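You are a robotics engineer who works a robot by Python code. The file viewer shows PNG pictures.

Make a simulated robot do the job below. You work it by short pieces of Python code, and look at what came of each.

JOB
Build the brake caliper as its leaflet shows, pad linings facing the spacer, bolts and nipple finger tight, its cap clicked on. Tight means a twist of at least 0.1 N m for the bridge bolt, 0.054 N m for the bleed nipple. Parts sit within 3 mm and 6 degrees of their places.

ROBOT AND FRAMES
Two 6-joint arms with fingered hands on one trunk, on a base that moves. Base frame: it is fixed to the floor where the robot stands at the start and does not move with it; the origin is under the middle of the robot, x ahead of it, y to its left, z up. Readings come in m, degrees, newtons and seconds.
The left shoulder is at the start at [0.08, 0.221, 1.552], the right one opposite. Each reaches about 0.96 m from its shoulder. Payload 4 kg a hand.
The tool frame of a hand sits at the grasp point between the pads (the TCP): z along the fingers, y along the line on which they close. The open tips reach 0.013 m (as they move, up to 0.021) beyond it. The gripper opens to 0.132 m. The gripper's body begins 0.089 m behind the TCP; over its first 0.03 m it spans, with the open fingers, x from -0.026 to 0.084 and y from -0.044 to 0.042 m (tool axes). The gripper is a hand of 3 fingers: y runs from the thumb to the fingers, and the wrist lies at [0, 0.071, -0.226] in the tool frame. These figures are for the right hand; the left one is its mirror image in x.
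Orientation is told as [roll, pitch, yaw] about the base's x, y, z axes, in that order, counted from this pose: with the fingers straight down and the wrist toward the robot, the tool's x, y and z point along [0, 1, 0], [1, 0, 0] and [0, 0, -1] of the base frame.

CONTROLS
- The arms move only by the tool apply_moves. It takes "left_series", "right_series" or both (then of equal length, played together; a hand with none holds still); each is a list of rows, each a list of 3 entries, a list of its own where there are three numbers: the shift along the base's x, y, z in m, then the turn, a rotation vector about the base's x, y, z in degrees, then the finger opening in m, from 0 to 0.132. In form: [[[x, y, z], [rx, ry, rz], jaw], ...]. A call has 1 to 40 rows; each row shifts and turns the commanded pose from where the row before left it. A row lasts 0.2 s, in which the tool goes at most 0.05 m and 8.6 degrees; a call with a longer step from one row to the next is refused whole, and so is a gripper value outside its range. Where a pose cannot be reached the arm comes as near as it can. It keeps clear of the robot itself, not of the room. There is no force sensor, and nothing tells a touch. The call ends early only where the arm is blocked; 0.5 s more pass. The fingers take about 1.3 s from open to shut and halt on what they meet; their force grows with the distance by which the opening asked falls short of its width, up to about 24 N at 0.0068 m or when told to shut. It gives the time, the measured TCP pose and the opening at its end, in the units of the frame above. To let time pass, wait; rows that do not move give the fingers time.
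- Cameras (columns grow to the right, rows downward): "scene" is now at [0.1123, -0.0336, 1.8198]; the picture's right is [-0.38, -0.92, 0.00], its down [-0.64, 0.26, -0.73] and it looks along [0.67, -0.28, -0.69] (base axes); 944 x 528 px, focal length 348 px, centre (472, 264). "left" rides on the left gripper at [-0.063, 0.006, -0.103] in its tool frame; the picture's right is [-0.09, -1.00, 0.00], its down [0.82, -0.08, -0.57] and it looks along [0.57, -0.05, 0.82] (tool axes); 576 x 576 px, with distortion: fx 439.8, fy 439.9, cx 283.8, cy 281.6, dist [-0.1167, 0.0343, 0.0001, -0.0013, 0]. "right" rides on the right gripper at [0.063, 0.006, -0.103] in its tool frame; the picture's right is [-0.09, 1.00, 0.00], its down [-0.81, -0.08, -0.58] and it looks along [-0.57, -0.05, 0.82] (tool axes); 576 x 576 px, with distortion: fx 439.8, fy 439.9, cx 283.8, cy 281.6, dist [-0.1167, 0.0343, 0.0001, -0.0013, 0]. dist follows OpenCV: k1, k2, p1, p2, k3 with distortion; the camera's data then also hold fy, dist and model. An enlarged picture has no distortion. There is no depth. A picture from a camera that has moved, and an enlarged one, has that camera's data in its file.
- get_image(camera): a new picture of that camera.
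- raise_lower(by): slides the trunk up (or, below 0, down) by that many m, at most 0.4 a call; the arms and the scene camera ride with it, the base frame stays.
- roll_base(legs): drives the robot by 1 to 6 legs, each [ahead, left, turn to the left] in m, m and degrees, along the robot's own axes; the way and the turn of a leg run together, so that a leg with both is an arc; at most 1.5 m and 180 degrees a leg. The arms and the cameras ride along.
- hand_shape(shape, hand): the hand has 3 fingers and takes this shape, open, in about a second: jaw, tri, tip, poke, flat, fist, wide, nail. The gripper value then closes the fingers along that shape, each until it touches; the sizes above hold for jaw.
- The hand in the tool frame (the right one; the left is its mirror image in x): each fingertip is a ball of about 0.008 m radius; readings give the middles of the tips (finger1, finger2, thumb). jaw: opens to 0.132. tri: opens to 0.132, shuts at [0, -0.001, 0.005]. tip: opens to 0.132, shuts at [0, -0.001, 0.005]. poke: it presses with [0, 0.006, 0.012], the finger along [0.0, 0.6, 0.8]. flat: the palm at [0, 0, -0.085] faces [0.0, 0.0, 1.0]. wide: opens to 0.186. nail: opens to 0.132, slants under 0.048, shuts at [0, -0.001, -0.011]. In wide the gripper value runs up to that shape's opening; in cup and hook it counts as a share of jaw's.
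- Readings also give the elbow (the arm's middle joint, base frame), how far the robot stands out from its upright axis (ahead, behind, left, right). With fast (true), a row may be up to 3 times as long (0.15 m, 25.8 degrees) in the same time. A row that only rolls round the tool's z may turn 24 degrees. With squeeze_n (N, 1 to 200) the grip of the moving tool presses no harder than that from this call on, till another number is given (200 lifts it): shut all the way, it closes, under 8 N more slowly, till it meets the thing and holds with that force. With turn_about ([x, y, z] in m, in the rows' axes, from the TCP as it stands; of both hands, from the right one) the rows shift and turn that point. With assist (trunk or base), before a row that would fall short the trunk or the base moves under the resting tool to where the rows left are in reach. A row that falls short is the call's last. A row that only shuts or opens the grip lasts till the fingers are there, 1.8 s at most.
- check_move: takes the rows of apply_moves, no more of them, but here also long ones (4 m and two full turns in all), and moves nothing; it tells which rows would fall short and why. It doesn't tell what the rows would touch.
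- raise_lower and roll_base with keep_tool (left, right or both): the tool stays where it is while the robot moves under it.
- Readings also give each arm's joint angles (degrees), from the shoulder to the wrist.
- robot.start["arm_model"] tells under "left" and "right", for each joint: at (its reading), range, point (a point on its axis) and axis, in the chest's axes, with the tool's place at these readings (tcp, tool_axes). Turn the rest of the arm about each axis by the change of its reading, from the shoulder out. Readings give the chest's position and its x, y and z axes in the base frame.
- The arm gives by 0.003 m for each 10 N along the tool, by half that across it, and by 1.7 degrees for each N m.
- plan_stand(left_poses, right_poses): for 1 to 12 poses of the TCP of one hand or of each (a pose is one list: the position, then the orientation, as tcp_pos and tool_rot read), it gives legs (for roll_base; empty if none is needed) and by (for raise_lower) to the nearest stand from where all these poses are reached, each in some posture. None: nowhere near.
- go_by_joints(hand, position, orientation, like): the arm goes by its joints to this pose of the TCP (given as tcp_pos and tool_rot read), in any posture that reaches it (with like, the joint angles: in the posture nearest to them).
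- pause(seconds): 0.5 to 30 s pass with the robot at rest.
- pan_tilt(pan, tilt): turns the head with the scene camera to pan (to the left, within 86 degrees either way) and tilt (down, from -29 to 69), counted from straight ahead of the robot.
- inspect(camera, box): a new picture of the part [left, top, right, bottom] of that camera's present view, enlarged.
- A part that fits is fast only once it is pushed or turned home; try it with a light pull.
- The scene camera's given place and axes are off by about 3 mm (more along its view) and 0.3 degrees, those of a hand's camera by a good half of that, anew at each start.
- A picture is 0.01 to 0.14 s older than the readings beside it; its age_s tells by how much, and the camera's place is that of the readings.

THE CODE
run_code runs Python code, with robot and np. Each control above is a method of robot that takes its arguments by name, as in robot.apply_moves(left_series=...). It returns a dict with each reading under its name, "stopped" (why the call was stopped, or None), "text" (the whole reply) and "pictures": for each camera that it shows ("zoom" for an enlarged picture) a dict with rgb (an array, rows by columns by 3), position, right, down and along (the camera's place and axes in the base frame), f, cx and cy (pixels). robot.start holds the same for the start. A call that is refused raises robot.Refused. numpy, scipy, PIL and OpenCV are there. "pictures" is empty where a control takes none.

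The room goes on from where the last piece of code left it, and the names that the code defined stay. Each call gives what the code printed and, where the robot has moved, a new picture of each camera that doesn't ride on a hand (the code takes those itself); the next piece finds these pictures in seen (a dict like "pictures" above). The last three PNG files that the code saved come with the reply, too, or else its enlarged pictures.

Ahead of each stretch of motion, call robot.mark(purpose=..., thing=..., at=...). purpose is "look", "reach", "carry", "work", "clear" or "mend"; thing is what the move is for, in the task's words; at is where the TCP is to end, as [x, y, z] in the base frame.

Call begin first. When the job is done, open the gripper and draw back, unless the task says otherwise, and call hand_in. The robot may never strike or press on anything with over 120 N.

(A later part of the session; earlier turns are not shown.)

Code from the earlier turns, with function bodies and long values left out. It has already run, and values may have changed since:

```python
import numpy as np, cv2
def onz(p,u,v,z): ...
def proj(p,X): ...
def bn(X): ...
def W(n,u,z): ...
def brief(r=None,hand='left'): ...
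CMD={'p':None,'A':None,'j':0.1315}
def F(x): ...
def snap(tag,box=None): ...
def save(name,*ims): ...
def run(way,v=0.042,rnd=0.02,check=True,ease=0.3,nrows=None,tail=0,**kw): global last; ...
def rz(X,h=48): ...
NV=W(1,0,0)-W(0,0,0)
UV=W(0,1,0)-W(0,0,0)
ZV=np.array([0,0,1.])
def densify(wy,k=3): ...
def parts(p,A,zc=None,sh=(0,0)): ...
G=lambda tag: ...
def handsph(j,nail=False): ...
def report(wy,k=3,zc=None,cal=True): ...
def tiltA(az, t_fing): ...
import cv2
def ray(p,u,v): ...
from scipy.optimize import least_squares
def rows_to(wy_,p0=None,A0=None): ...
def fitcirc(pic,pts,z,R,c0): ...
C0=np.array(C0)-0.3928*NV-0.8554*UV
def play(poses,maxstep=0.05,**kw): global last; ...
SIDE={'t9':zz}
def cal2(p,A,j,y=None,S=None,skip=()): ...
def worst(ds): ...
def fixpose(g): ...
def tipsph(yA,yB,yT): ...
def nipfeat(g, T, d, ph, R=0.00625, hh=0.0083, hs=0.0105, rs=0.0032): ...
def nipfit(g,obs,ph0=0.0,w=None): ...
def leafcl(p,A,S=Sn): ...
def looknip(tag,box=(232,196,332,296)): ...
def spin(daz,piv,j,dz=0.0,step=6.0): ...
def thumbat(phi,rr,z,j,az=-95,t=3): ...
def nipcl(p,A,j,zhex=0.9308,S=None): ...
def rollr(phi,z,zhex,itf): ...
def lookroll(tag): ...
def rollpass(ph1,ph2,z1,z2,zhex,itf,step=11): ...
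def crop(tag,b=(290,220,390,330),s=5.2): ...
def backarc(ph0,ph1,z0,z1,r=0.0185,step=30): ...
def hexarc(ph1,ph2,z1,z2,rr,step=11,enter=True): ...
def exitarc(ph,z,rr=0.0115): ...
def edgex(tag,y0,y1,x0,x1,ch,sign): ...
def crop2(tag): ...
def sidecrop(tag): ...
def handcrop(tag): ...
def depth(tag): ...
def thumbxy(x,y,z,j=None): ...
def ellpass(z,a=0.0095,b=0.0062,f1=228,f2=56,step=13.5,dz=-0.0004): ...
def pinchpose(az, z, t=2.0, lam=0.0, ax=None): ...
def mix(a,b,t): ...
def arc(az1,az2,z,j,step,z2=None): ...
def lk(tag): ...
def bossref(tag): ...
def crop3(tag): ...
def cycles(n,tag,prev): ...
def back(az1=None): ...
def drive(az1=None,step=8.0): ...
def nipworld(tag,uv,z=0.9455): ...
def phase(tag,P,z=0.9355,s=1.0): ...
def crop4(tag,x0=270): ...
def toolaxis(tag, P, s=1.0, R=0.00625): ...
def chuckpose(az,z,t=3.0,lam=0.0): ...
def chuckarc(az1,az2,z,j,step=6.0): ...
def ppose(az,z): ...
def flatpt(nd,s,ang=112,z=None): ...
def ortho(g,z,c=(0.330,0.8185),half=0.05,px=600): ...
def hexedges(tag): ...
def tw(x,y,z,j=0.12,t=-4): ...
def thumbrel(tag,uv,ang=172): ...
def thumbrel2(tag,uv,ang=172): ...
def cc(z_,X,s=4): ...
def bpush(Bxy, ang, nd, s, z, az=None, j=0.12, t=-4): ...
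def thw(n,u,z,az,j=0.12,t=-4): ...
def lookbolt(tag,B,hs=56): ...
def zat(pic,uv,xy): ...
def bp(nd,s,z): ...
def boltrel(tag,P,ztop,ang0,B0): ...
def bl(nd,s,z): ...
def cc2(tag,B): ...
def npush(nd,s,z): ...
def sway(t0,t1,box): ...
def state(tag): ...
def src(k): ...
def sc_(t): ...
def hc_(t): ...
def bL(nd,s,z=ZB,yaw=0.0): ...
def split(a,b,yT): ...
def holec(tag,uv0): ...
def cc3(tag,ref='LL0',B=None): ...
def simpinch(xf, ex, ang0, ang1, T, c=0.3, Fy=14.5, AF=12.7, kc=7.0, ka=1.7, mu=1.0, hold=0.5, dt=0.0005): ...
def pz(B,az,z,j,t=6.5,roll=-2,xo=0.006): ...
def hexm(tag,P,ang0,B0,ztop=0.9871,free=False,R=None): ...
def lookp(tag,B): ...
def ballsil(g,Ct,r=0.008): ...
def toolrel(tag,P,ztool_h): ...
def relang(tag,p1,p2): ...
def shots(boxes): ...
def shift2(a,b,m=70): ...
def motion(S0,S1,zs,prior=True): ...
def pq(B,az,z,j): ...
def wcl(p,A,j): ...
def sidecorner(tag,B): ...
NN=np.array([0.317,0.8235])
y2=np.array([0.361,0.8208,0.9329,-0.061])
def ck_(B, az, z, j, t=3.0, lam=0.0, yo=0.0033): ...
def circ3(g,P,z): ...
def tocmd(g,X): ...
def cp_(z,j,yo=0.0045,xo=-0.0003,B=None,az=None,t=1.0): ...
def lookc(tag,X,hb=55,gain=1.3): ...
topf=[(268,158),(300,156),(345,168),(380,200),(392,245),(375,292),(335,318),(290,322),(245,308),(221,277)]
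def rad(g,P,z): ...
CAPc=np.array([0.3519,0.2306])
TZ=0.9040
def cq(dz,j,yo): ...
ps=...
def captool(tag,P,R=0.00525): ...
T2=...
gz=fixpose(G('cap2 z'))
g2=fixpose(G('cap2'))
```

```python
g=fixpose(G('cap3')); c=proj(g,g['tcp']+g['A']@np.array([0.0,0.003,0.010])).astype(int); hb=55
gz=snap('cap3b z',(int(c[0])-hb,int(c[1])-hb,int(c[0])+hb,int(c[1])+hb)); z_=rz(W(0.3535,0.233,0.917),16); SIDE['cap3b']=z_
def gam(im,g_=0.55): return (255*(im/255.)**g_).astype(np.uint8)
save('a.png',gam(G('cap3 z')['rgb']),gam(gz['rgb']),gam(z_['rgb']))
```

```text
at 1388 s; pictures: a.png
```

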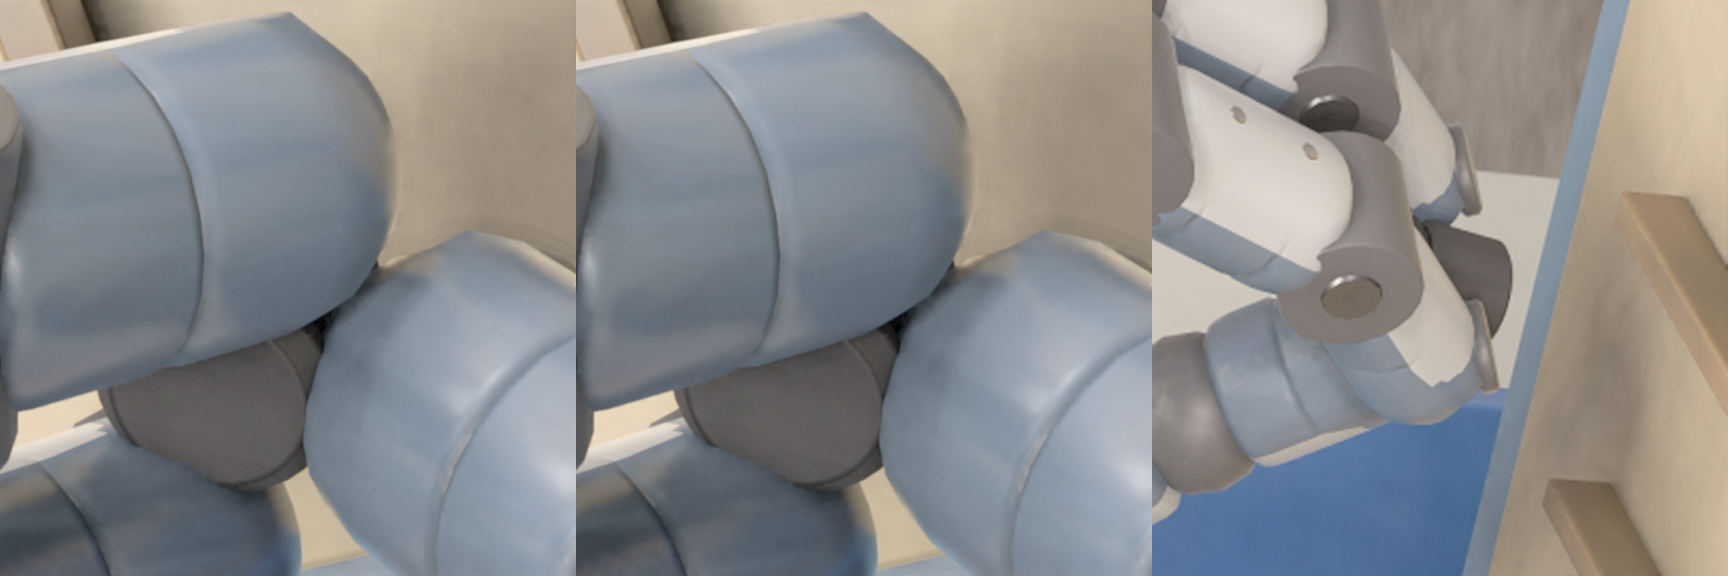

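```python
B0_=CAPc.copy(); B1_=CAPc+[0.005,0.002]
def cr_(B,dz,j): return cp_(TZ+dz,j,0.0052,0.0002,B=B)
robot.mark(purpose='mend',thing='cap of the bleed nipple',at=F(cr_(B1_,0.0005,0)[0]))
ps=[cr_(0.6*B0_+0.4*B1_,0.014,0.002),cr_(B1_,0.006,0.002),cr_(B1_,0.0015,0.002),cr_(B1_,0.0004,0.002),cr_(B1_,0.0004,0.002),cr_(B1_,0.0004,0.007),cr_(B1_,0.0004,0.007)]
play(ps,squeeze_n=4); lookc('cap4',W(0.3585,0.235,0.902))
```

```text
t 1389.9 stopped None | tcp [0.3584 0.2368 0.9044] rot [-0.4, -1.1, -152.4] open 0.0075 tips [[-0.0122, 0.0129, 0.0059], [0.0123, 0.0121, 0.0052], [-0.0007, -0.0119, 0.0037]] q [39.2, 18.5, 0.0, 60.3, -39.5, -80.8, -83.8] chest z 1.5784 {}
   err mm [-0.3 -0.7  0.1]
at 1390 s; pictures: scene, a.png
```

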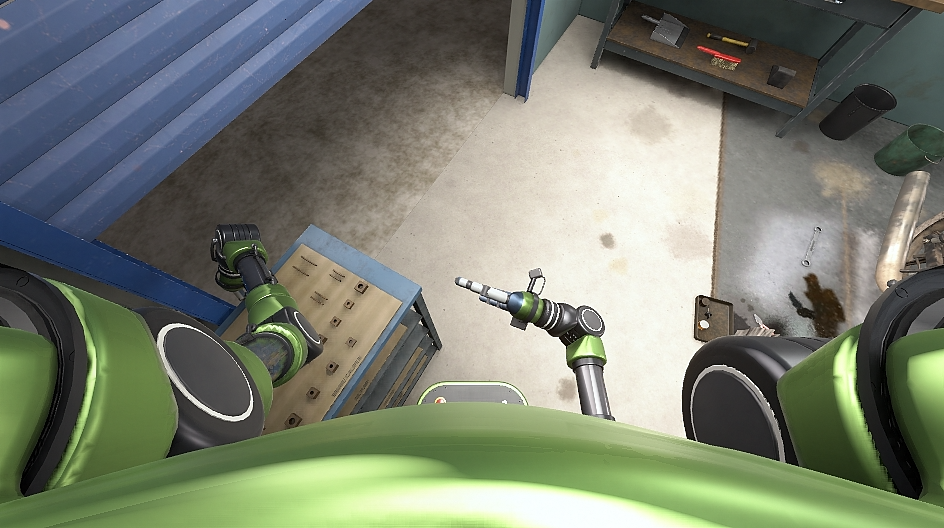

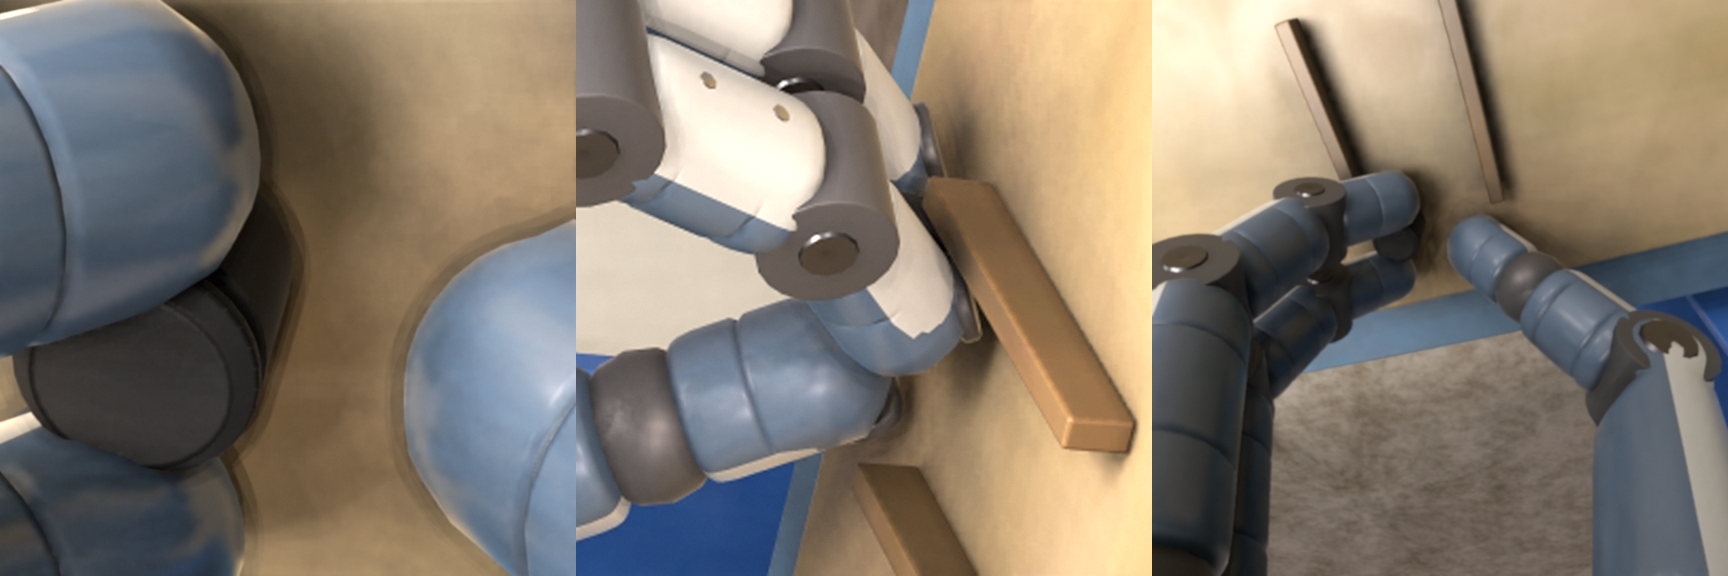

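```python
last=robot.pause(seconds=4); brief(); lookc('cap5',W(0.3585,0.235,0.902))
save('a.png',gam(G('cap4 z')['rgb']),gam(G('cap5 z')['rgb']),gam(SIDE['cap5']['rgb'],0.7))
```

```text
t 1393.9 stopped None | tcp [0.3584 0.2368 0.9043] rot [-0.4, -1.1, -152.4] open 0.0069 tips [[-0.0124, 0.012, 0.005], [0.0123, 0.0121, 0.0052], [-0.0007, -0.0119, 0.0037]] q [39.2, 18.5, 0.0, 60.3, -39.5, -80.8, -83.8] chest z 1.5784 {}
at 1394 s; pictures: scene, a.png
```

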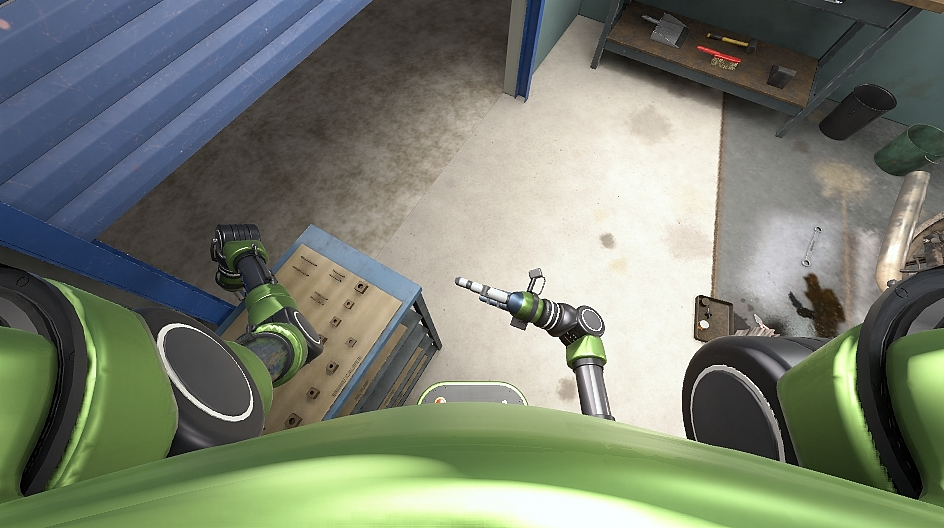

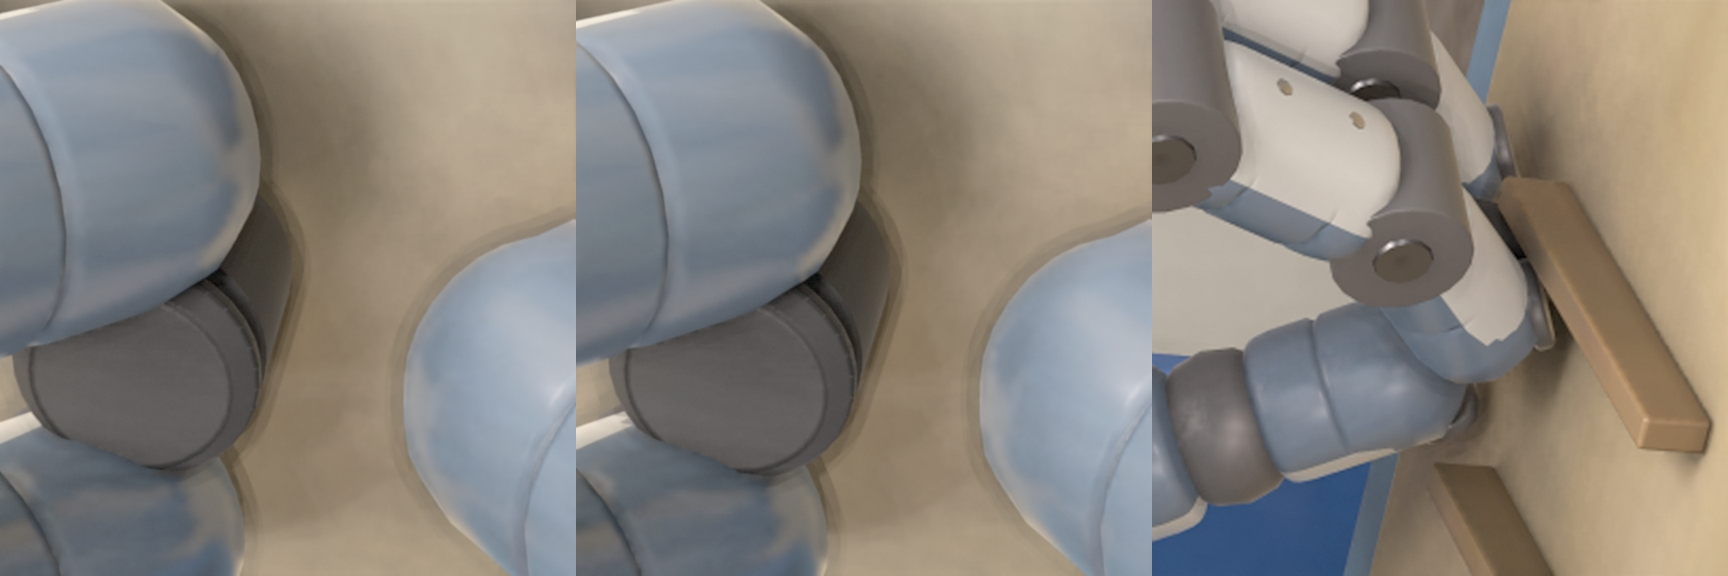

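```python
def cs(n_,u_,az,dz=0.0012,j=0.007,yo=0.0094): return cp_(TZ+dz,j,yo,0.0002,B=(n_,u_),az=az)
yv=np.array([np.cos(np.radians(-145)),np.sin(np.radians(-145))]); E0=np.array([0.3589,0.2258])
ps=[cs(0.3570,0.2293,-116),cs(0.3590,0.2292,-124),cs(0.3606,0.2283,-132),cs(0.3611,0.2275,-140),cs(*(E0-0.0018*yv),-145)]+[cs(*(E0+d*yv),-145,0.0008) for d in (0.0008,0.0035,0.0058,0.0062,0.0062)]
print(robot.check_move(left_series=rows_to(ps))['text'][:30],max(float(max((p+handsph(j)[:,:3]@A.T-C0)@NV+handsph(j)[:,3])) for p,A,j in ps))
play(ps); lookc('cap6',W(0.360,0.229,0.902))
```

```text
every row is in reach
left fin 0.4224849872167507
t 1396.1 stopped None | tcp [0.3604 0.2265 0.9055] rot [-0.1, -1.0, 174.7] open 0.0057 tips [[-0.0117, 0.0111, 0.0043], [0.0119, 0.0115, 0.0058], [0.0003, -0.0121, 0.0049]] q [39.5, 12.9, 0.0, 68.3, -36.0, -62.1, -112.4] chest z 1.5784 {}
   err mm [-1.  -1.3  0.9]
at 1396 s; pictures: scene, a.png
```

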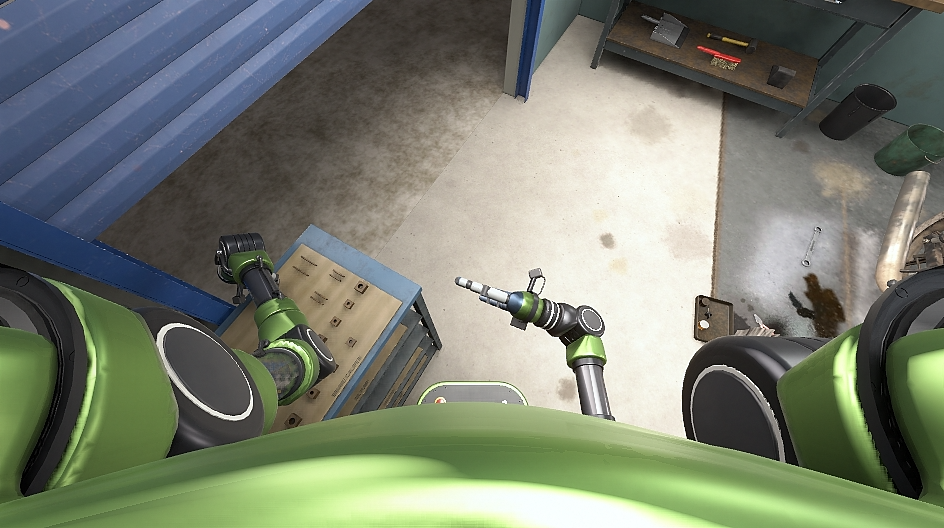

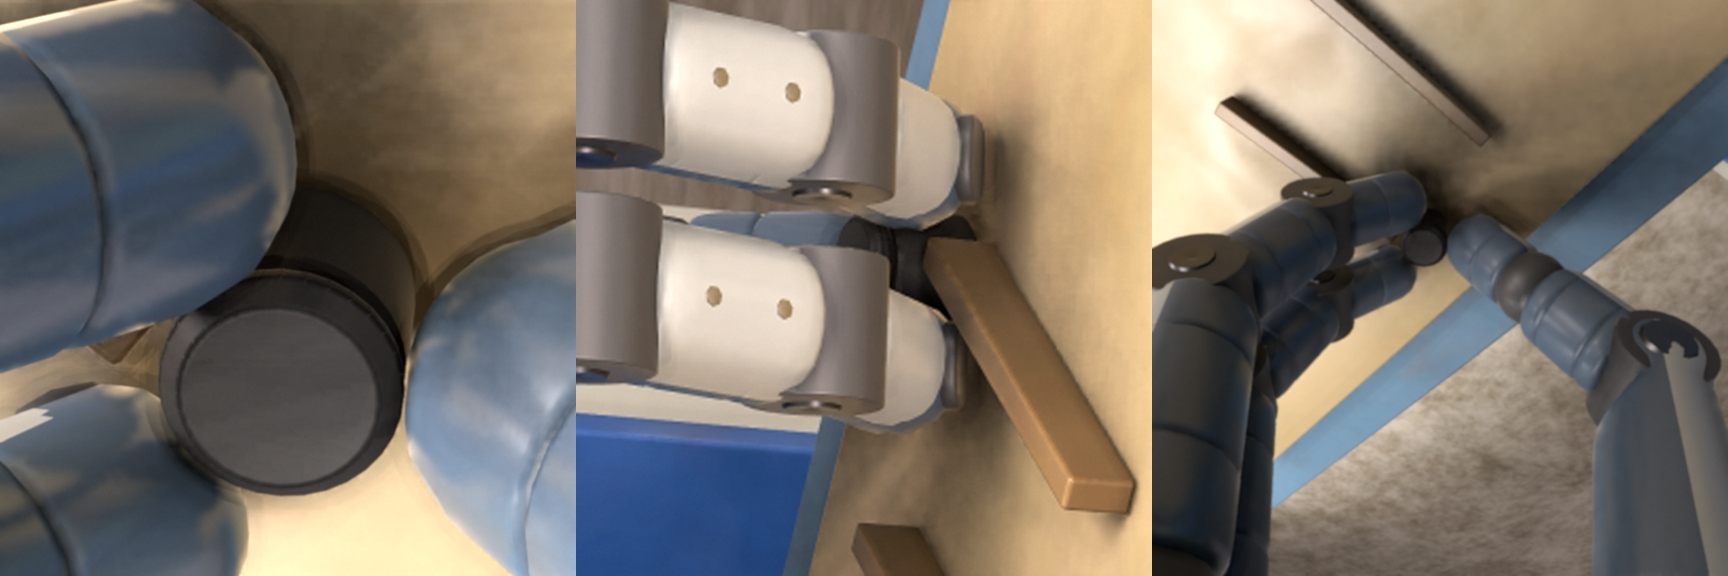

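```python
p0,A0=CMD['p'].copy(),CMD['A'].copy(); p0[2]-=0.0004; JC_=0.0038
play([(p0,A0,JC_)]*4,squeeze_n=3)
robot.mark(purpose='carry',thing='cap of the bleed nipple',at=F(ck_(NN,-122,0.953,0.002)[0]))
dv=0.002*NV+0.0015*UV
play([(p0+z*ZV+dv*min(1,z/0.005),A0,JC_) for z in (0.001,0.004,0.009,0.014,0.016,0.016)]); lookc('cap7',W(0.362,0.230,0.915))
```

```text
t 1397.2 stopped None | tcp [0.3606 0.2265 0.9054] rot [-0.1, -1.0, 174.7] open 0.0054 tips [[-0.0124, 0.01, 0.0047], [0.0115, 0.0101, 0.0052], [-0.0006, -0.0094, 0.0046]] q [39.5, 12.9, 0.0, 68.3, -36.0, -62.1, -112.4] chest z 1.5784 {}
   err mm [-0.8 -1.3  1.2]
t 1398.6 stopped None | tcp [0.3639 0.229  0.9192] rot [0.0, -0.9, 174.7] open 0.0054 tips [[-0.0124, 0.01, 0.0047], [0.0115, 0.0101, 0.0052], [-0.0006, -0.0094, 0.0046]] q [39.8, 12.4, 0.0, 71.6, -35.1, -64.2, -114.4] chest z 1.5784 {}
   err mm [ 0.5 -0.3 -1. ]
at 1399 s; pictures: scene, a.png
```

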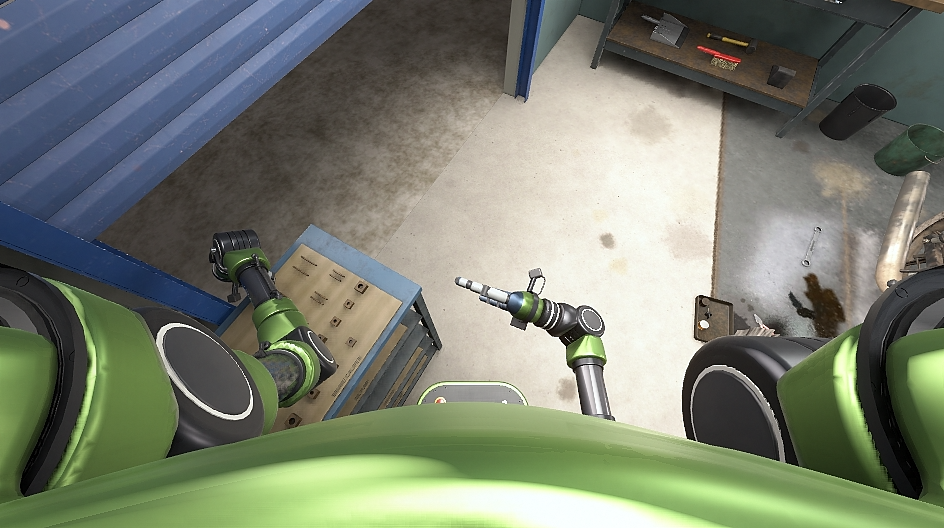

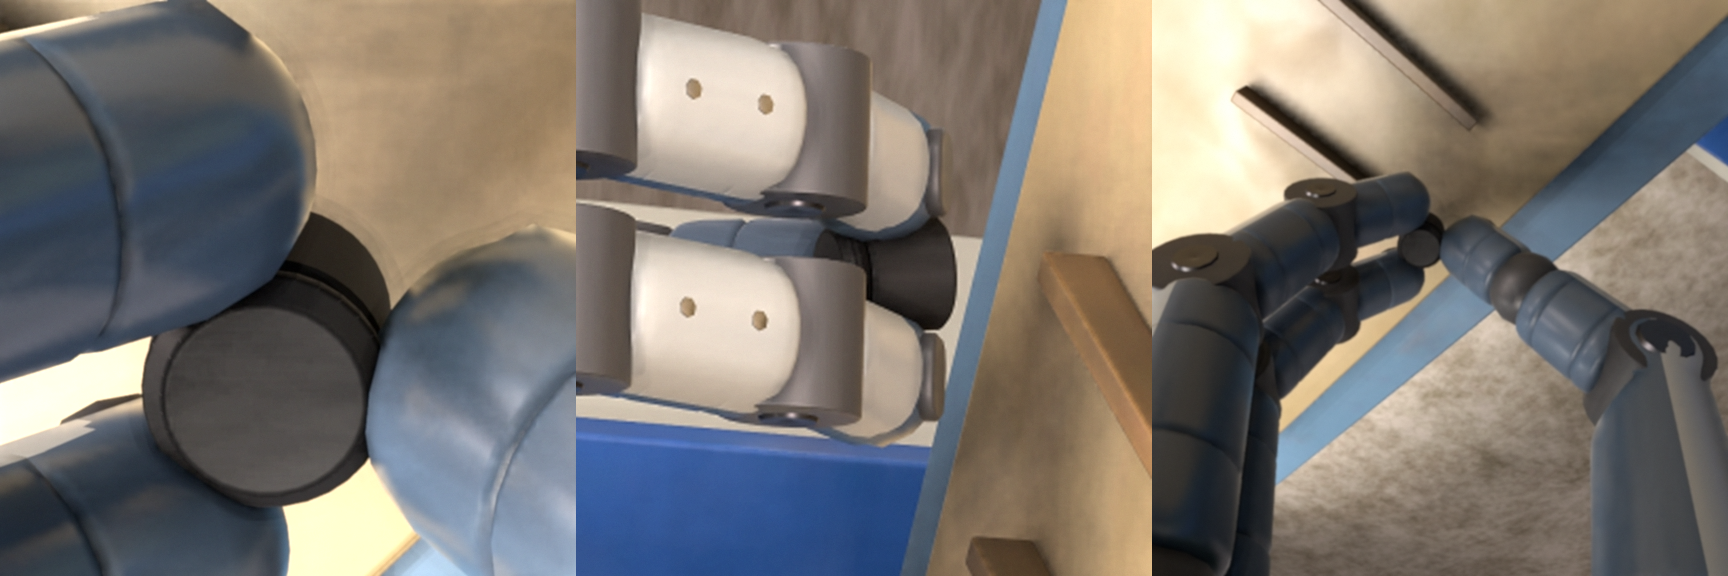

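```python
def capfit(tag,PT,PB,x0=None):
    g=fixpose(G(tag+' z'))
    def geo(x):
        T=g['tcp']+g['A']@(x[:3]/1000); d=g['A']@np.array([x[3],x[4],1.0]); return T,d/np.linalg.norm(d)
    def f(x):
        T,d=geo(x); o=[]
        for P,h,R in ((PT,0,0.00525),(PB,0.013,0.0064)):
            c=T+d*h
            for uv in P:
                r=ray(g,*uv); r=r[1] if isinstance(r,tuple) else r
                X=g['position']+r*((c-g['position'])@d)/(r@d); o.append((np.linalg.norm(X-c)-R)*1000)
        return np.r_[o,x[3:5]*0.3]
    r=least_squares(f,[0,3,0,0,0]); d=np.array([r.x[3],r.x[4],1]); d/=np.linalg.norm(d)
    return np.round(r.x[:3],1),np.round(np.degrees(r.x[3:5]),1),'bottom',np.round(r.x[:3]+13*d,1),round(float(np.abs(r.fun).max()),2)
T7=[(163,400),(178,352),(220,314),(265,307),(315,320),(350,355),(365,402),(348,455),(310,485),(262,492),(210,475),(175,440)]; B7=[(313,212),(345,228),(372,256),(386,285),(390,308)]
T6=[(177,397),(192,350),(232,316),(280,308),(328,321),(363,355),(378,400),(361,449),(322,479),(277,486),(225,470),(190,437)]; B6=[(298,184),(345,196),(385,222),(408,262),(417,300)]
print(capfit('cap6',T6,B6)); print(capfit('cap7',T7,B7)); print(capfit('cap2',T2,[(312,172),(345,182),(375,205),(395,240),(402,275)]))
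CT=np.array([0.0005,0.0040,0.0])
for az in (-120,-123,-126):
    for t,lam in ((2,0),(2,3),(0,3),(2,5)):
        o=[]
        for z in (0.957,0.953,0.950):
            p_,A_,_=ck_(NN,az,z,0.004,t,lam,0.004); o.append(worst([cal2(p_,A_,0.004,y=y2,S=tipsph(0.010,0.010,-0.0098))]))
        print(az,t,lam,' | '.join(o),(lambda o:o and (int(o['D']*1000),int(min(o['fore'],o['wr'],o['hand'])*1000)))(parts(p_,A_)))
```

```text
(array([ 0.7,  3.3, -0.2]), array([ 2. , -5.1]), 'bottom', array([ 1.2,  2.2, 12.7]), 0.13)
(array([1.1, 4. , 0.1]), array([ 7.9, -2.5]), 'bottom', array([ 2.9,  3.4, 12.9]), 0.07)
(array([ 0.3,  3.4, -0. ]), array([-0.1, -1.4]), 'bottom', array([ 0.2,  3. , 13. ]), 0.13)
-120 2 0 tab -0.9 bridge 2.0 | tab -1.4 bridge 0.9 | tab -1.4 bridge 0.4 (704, 26)
-120 2 3 tab -0.6 bridge 3.3 | tab -1.4 bridge 2.5 | tab -1.4 bridge 1.8 (699, 17)
-120 0 3 tab -0.7 bridge 3.9 | tab -1.3 bridge 3.2 | tab -1.3 bridge 2.3 (694, 12)
-120 2 5 tab -0.5 bridge 4.2 | tab -1.3 bridge 3.6 | tab -1.3 bridge 2.9 (695, 12)
-123 2 0 tab -0.2 bridge 0.4 | bridge -1.0 tab -0.7 | bridge -1.7 tab -0.7 (704, 24)
-123 2 3 tab -0.0 bridge 1.7 | tab -0.7 bridge 0.7 | tab -0.7 bridge -0.2 (698, 16)
-123 0 3 tab -0.1 bridge 2.3 | tab -0.7 bridge 1.5 | tab -0.7 bridge 0.3 (693, 11)
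-123 2 5 tab 0.1 bridge 2.6 | tab -0.6 bridge 1.8 | tab -0.6 bridge 0.9 (695, 11)
-126 2 0 bridge -1.3 tab 0.3 | bridge -2.9 tab -0.3 | bridge -3.7 tab -0.3 (703, 23)
-126 2 3 bridge 0.1 tab 0.6 | bridge -1.1 tab -0.2 | bridge -2.2 tab -0.2 (698, 15)
-126 0 3 tab 0.6 bridge 0.8 | tab -0.2 bridge -0.1 | bridge -1.5 tab -0.2 (693, 10)
-126 2 5 tab 0.7 bridge 1.0 | tab -0.2 bridge 0.1 | bridge -1.1 tab -0.2 (695, 10)
at 1399 s; pictures: none, as the robot has not moved
```

```python
CB=np.array([0.0029,0.0034,0.0129])
def cb(n_,u_,z,az=-120,t=2.0): 
    A=tiltA(az,t); return W(n_,u_,z)-A@CB,A,JC_
way=[cb(0.358,0.27,0.945,-141,1),cb(0.335,0.50,0.972,-130,2),cb(0.314,0.72,0.975,-122,2),cb(NN[0]-0.005,NN[1]-0.012,0.970),cb(NN[0]-0.003,NN[1],0.9605)]
ds=densify(way,3); report(ds,1,cal=False); print([int(leafcl(p,A,handsph(j))[0]*1000) for p,A,j in ds]); print([worst([cal2(p,A,j,y=y2)]) for p,A,j in ds[-7:]])
if min(min(parts(p,A)[k] for k in('fore','wr','hand')) for p,A,j in ds)>0.015:
    run(way,v=0.034,tail=3); lookc('cap8',W(NN[0],NN[1],0.952),hb=60)
```

```text
q6 [66, 67, 69, 68, 67, 65, 63, 60, 56, 53, 51, 47, 46, 44, 43]
D [615, 603, 591, 571, 560, 560, 573, 595, 625, 641, 659, 678, 682, 687, 691]
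fore [368, 362, 357, 318, 252, 184, 128, 85, 48, 37, 31, 34, 34, 33, 33]
[391, 375, 359, 285, 213, 144, 90, 64, 52, 51, 49, 47, 49, 51, 53]
['bridge 35.8 gpR 39.1', 'bridge 20.1 rib 26.9', 'bridge 15.1 stack 21.5', 'bridge 16.8 tab 19.3', 'bridge 15.0 tab 16.6', 'bridge 13.2 tab 14.5', 'tab 10.6 bridge 11.4']
t 1404.5 stopped None | tcp [0.315 0.827 0.973] rot [-0.4, -2.1, -160.6] open 0.0054 tips [[-0.0124, 0.01, 0.0047], [0.0115, 0.0101, 0.0052], [-0.0006, -0.0094, 0.0046]] q [106.7, 36.4, 0.0, 43.4, -12.2, -43.3, -160.7] chest z 1.5786 {}
   err mm (n,u,z) [ 1.6 -1.3 -0.3] rows 28
at 1405 s; pictures: scene, a.png
```

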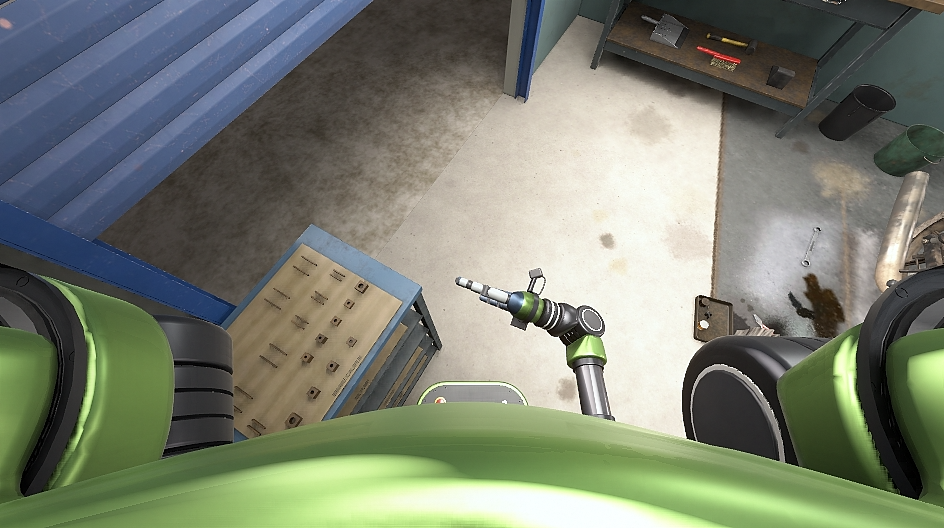

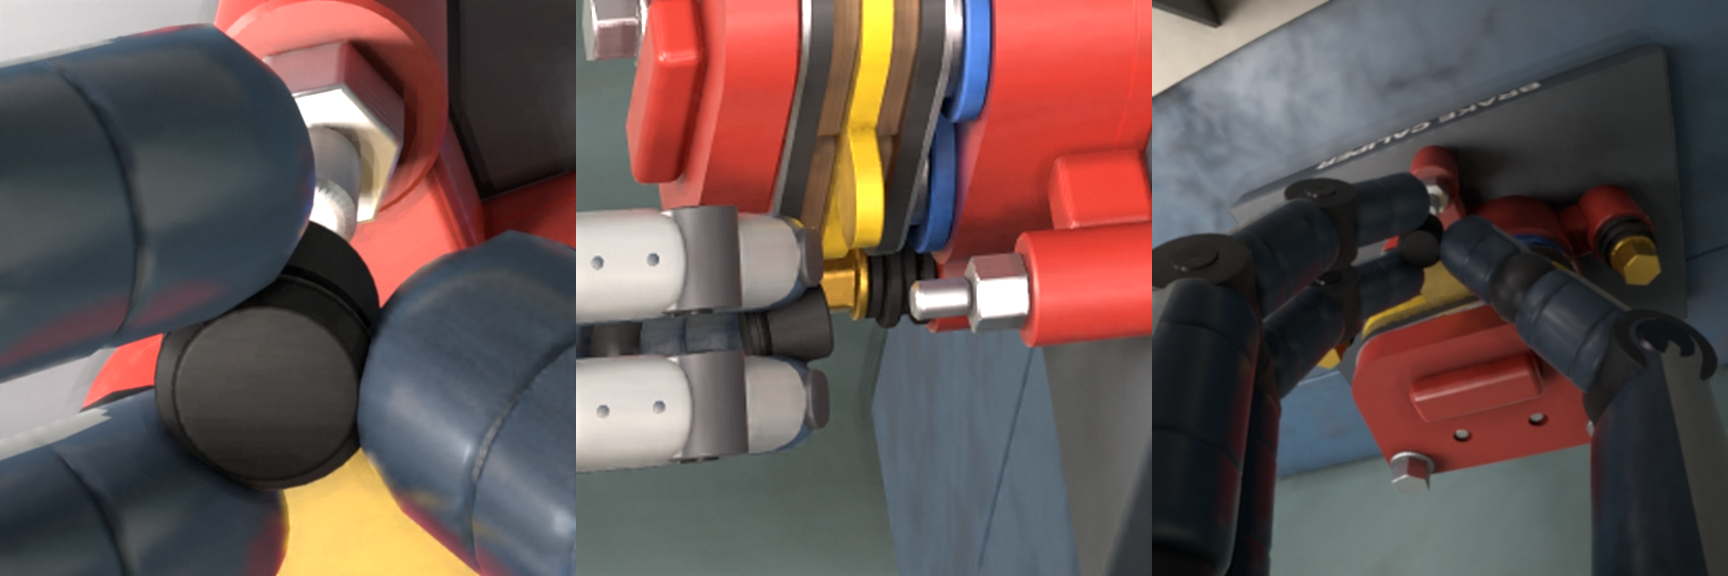

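```python
def lookn(tag,box=(222,165,322,275)):
    snap(tag); g=snap(tag+' z',(215,165,325,275)); z_=rz(W(NN[0],NN[1],0.951),16); SIDE[tag]=z_
    c=proj(z_,W(NN[0],NN[1],0.951)).astype(int); sc=cv2.resize(z_['rgb'][c[1]-128:c[1]+128,c[0]-128:c[0]+128],(576,576),interpolation=cv2.INTER_CUBIC)
    save('a.png',gam(g['rgb'],0.7),gam(sc,0.7),G(tag)['rgb'])
lookn('cap9')
```

```text
at 1405 s; pictures: a.png
```

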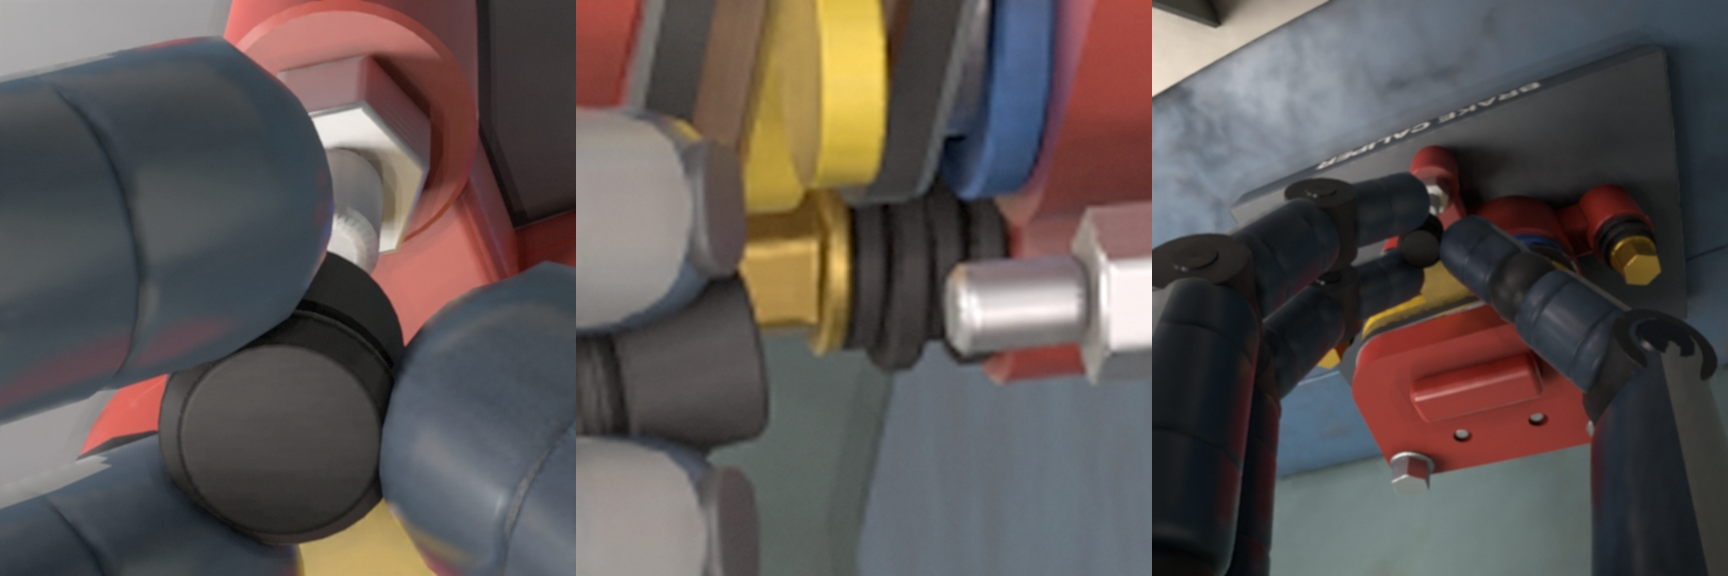

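```python
T9=[(180,435),(195,388),(235,353),(282,346),(330,360),(366,395),(380,440),(363,490),(322,522),(278,530),(228,512),(192,475)]; B9=[(328,252),(360,268),(386,295),(399,322),(403,345)]
cf=capfit('cap9',T9,B9); print(cf)
g=fixpose(G('cap9 z')); Xb=g['tcp']+g['A']@(cf[3]/1000); print('cap mouth',np.round(bn(Xb),4))
for dz in (0.0,0.002):
    zt=Xb[2]-0.016-dz
    m=hexm('cap9 z',[(308,116),(366,106),(429,170),(398,250)],168,NN-[0.002,0],ztop=zt-0.0105,R=0.00635); 
    c=fitcirc(g,[(345,207),(365,217),(377,236),(378,255),(372,270)],zt-0.0006,0.0032,W(*m['axis'],zt))
    for nm,a in (('hex',m['axis']),('stem',c)):
        d=a-bn(Xb)[:2]; print(dz,nm,np.round(a,4),'d n,u',np.round(d*1000,1),'along -33: %.1f  along 57: %.1f'%(d@[0.839,-0.545]*1000,d@[0.545,0.839]*1000),m['res'],m['flat'])
```

```text
(array([1.8, 4. , 1.2]), array([ 7.9, -2.4]), 'bottom', array([ 3.6,  3.5, 14. ]), 0.1)
cap mouth [0.3137 0.8237 0.9596]
0.0 hex [0.3156 0.8249] d n,u [1.9 1.2] along -33: 0.9  along 57: 2.0 1.3 162.7
0.0 stem [0.3155 0.8243] d n,u [1.8 0.6] along -33: 1.1  along 57: 1.5 1.3 162.7
0.002 hex [0.3164 0.8244] d n,u [2.7 0.7] along -33: 1.9  along 57: 2.0 1.26 162.7
0.002 stem [0.3163 0.8239] d n,u [2.6 0.2] along -33: 2.1  along 57: 1.5 1.26 162.7
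at 1405 s; pictures: none, as the robot has not moved
```

```python
print(hexm('cap9 z',[(366,106),(429,170),(398,250)],168,NN-[0.002,0],ztop=Xb[2]-0.020-0.0105,R=0.00635))
p0,A0=CMD['p'].copy(),CMD['A'].copy(); hz=0.0034*NV-0.0003*UV
ps=[(p0+k*hz-z*ZV,A0,JC_) for k,z in ((0.2,0.003),(0.55,0.008),(0.85,0.012),(1,0.0132),(1,0.0132),(1,0.0132))]
print(robot.check_move(left_series=rows_to(ps))['text'][:30],[worst([cal2(p,A,j,y=y2,S=tipsph(0.010,0.010,-0.0098))]) for p,A,j in ps[1:4]])
play(ps); lookn('cap10')
```

```text
{'res': 0.1, 'axis': array([0.3172, 0.8235]), 'z': 0.9291, 'flat': 167.3, 'tool': array([ 6.9,  0.8, 44.4]), 'cmdaxis': array([0.3183, 0.8228, 0.9289])}
every row is in reach
left fin ['tab 3.7 bridge 6.9', 'tab 0.9 bridge 5.0', 'tab 0.2 bridge 4.4']
t 1406.2 stopped None | tcp [0.3169 0.8283 0.9608] rot [-0.4, -2.1, -160.7] open 0.0057 tips [[-0.0125, 0.0097, 0.0047], [0.0116, 0.0091, 0.0049], [0.0, -0.0086, 0.0033]] q [106.5, 38.4, 0.0, 37.6, -13.3, -39.6, -159.3] chest z 1.5786 {}
   err mm [0.1 0.3 0.7]
at 1406 s; pictures: scene, a.png
```

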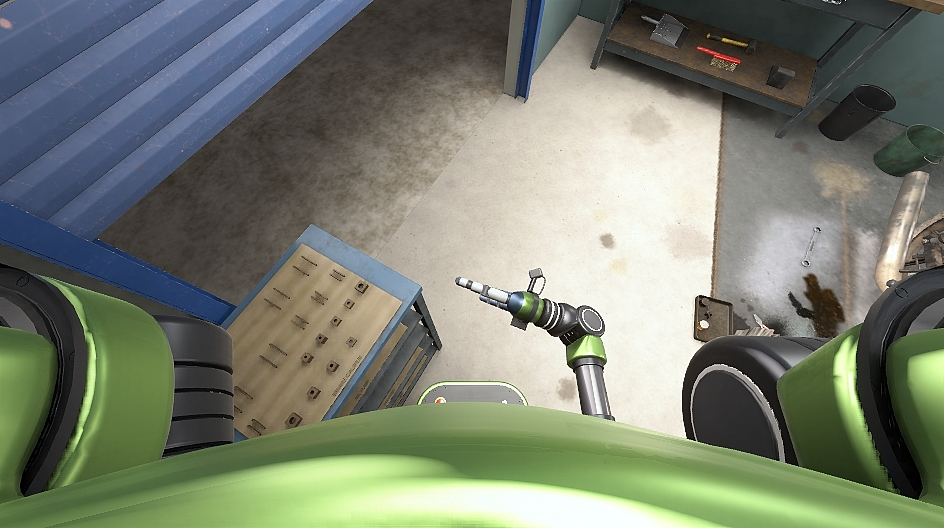

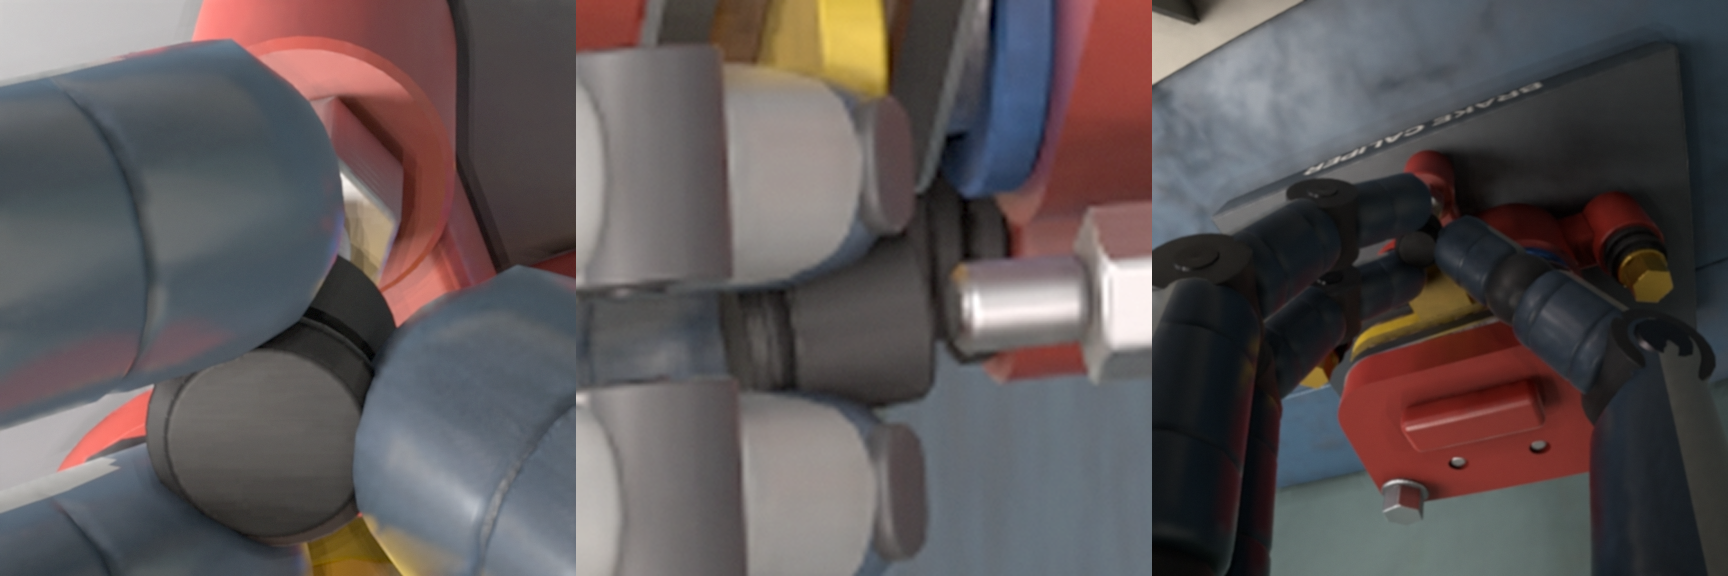

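```python
T10=[(168,440),(183,392),(223,358),(270,351),(318,365),(352,398),(350,495),(310,527),(266,534),(216,516),(180,480)]; B10=[(337,255),(365,272),(385,297),(394,322)]
cf=capfit('cap10',T10,B10); print(cf)
g=fixpose(G('cap10 z')); Xb=g['tcp']+g['A']@(cf[3]/1000)
g9=fixpose(G('cap9 z'))
for zb in (0.9205,0.9225,0.9245):
    b9=circ3(g9,[(262,36),(300,12),(350,1),(405,12),(450,50),(474,105),(470,170),(440,220),(405,243)],zb)
    b10=circ3(g,[(250,50),(310,37),(380,58),(430,110),(454,175),(440,243),(395,289)],zb); d=b10[0][:2]-bn(Xb)[:2]
    print(zb,b9,b10,'along -33: %.1f  along 57: %.1f'%(d@[0.839,-0.545]*1000,d@[0.545,0.839]*1000),round(Xb[2]-zb,4))
X=onz(g,400,222,0.9315); X9=onz(g9,429,170,0.9315); print(np.round(bn(X),4),np.round(bn(X9),4))
```

```text
(array([1.6, 4.6, 0.2]), array([ 5.7, -3.7]), 'bottom', array([ 2.9,  3.8, 13.1]), 0.08)
0.9205 (array([0.3169, 0.824 , 0.0096]), 0.28) (array([0.3157, 0.823 , 0.01  ]), 0.2) along -33: 1.7  along 57: -0.2 0.0269
0.9225 (array([0.3161, 0.8245, 0.0095]), 0.28) (array([0.3149, 0.8235, 0.0099]), 0.19) along -33: 0.7  along 57: -0.2 0.0249
0.9245 (array([0.3154, 0.8249, 0.0093]), 0.27) (array([0.3142, 0.824 , 0.0097]), 0.19) along -33: -0.1  along 57: -0.2 0.0229
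[0.3164 0.8299 0.9315] [0.3177 0.8303 0.9315]
at 1406 s; pictures: none, as the robot has not moved
```

```python
p0=CMD['p'].copy(); ex=0.839*NV-0.545*UV; ey=0.545*NV+0.839*UV
ps=[(p0+a*ex-0.0001*ey-z*ZV,A0,JC_) for a,z in ((0.0005,0.0015),(0.0007,0.0035),(0.0009,0.0055),(0.0012,0.0075),(0.0013,0.0085),(0.0013,0.0085))]
play(ps); lookn('cap11')
```

```text
t 1407.7 stopped None | tcp [0.3169 0.8276 0.9517] rot [-0.4, -2.1, -160.7] open 0.0056 tips [[-0.0116, 0.0089, 0.0036], [0.0116, 0.0091, 0.0049], [0.0, -0.0086, 0.0033]] q [106.4, 39.2, 0.0, 34.6, -14.1, -37.6, -158.2] chest z 1.5786 {}
   err mm [-1.   0.4  0.1]
at 1408 s; pictures: scene, a.png
```

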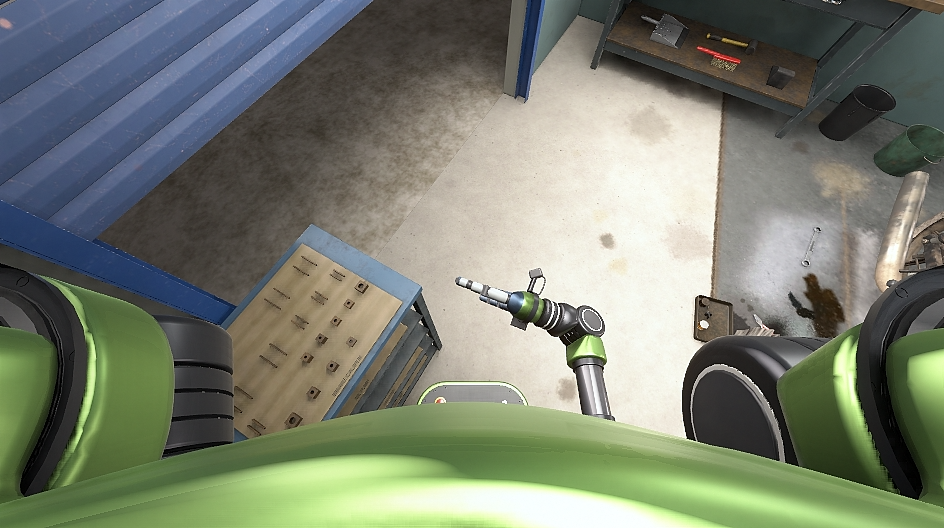

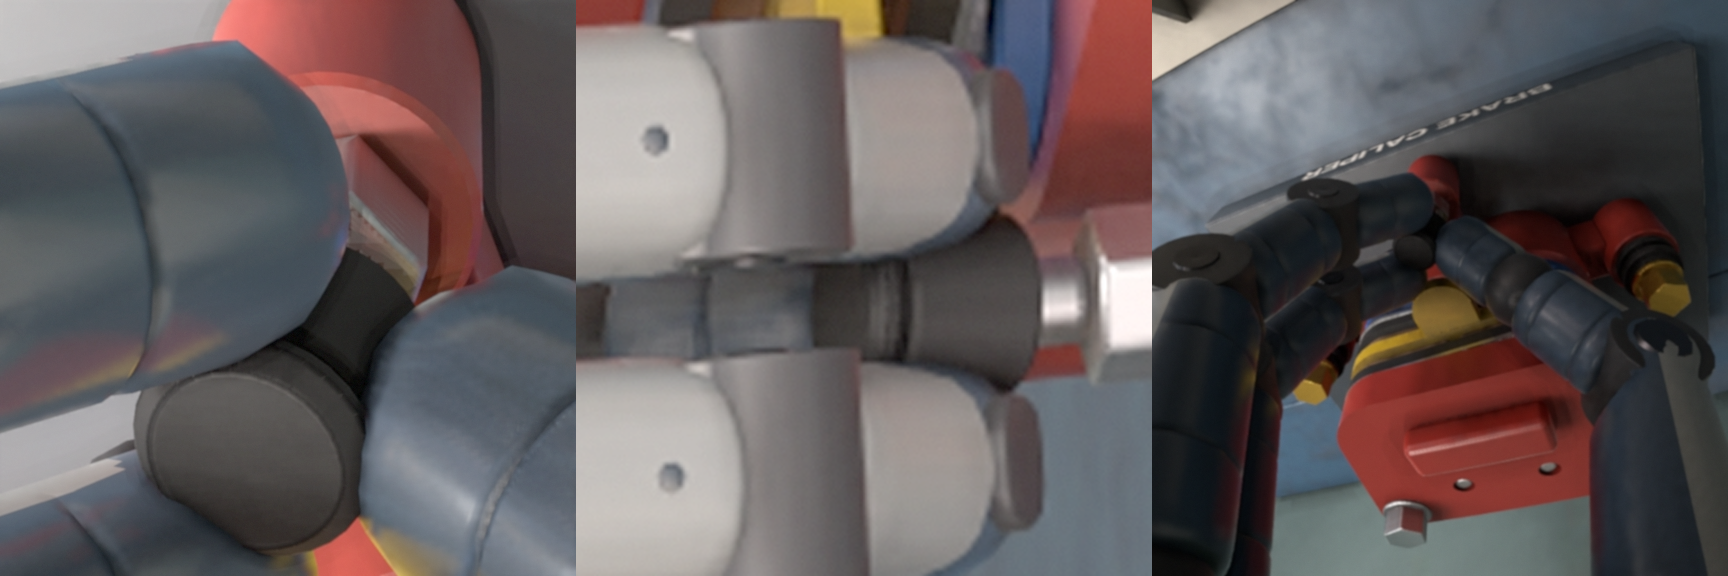

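```python
T11=[(149,440),(160,402),(190,377),(228,371),(275,386),(315,420),(340,465),(338,505),(315,535),(280,547),(158,480)]; B11=[(348,247),(375,262),(400,282),(412,302)]
cf=capfit('cap11',T11,B11); print(cf)
g=fixpose(G('cap11 z')); Xb=g['tcp']+g['A']@(cf[3]/1000); Xt=g['tcp']+g['A']@(cf[0]/1000)
for dzb in (0.0145,0.0165):
    zb=Xb[2]-dzb; b=circ3(g,[(290,74),(330,71),(390,88),(440,130),(472,190),(480,240),(470,280)],zb)
    for nm,X in (('mouth',Xb),('top',Xt)):
        d=b[0][:2]-bn(X)[:2]; print(b,nm,'along -33: %.1f  along 57: %.1f'%(d@[0.839,-0.545]*1000,d@[0.545,0.839]*1000))
```

```text
(array([ 1.3,  5.8, -2.4]), array([ -2.4, -17.6]), 'bottom', array([ 0.8,  2. , 10.1]), 0.15)
(array([0.3142, 0.8237, 0.0102]), 0.13) mouth along -33: 0.1  along 57: -1.3
(array([0.3142, 0.8237, 0.0102]), 0.13) top along -33: -0.6  along 57: 2.1
(array([0.315 , 0.8232, 0.0103]), 0.13) mouth along -33: 1.0  along 57: -1.2
(array([0.315 , 0.8232, 0.0103]), 0.13) top along -33: 0.3  along 57: 2.1
at 1408 s; pictures: none, as the robot has not moved
```

```python
p0=CMD['p'].copy()
ps=[(p0+a*ey-z*ZV,A0,JC_) for a,z in ((0.0007,0.0006),(0.0011,0.002),(0.0012,0.0036),(0.0012,0.005),(0.0012,0.005))]
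print(robot.check_move(left_series=rows_to(ps))['text'][:30],[worst([cal2(p,A,j,y=y2,S=tipsph(0.009,0.009,-0.0088))]) for p,A,j in ps[3:4]])
robot.mark(purpose='work',thing='cap of the bleed nipple',at=F(ps[-1][0]))
play(ps); lookn('cap12')
```

```text
every row is in reach
left fin ['tab -0.2 bridge 0.9']
t 1408.9 stopped None | tcp [0.3184 0.8281 0.9465] rot [-0.4, -2.1, -160.7] open 0.0056 tips [[-0.0116, 0.0089, 0.0036], [0.0116, 0.0091, 0.0049], [0.0, -0.0086, 0.0033]] q [106.4, 40.9, 0.0, 30.6, -14.8, -35.2, -157.3] chest z 1.5786 {}
   err mm [-0.1 -0.1 -0.1]
at 1409 s; pictures: scene, a.png
```

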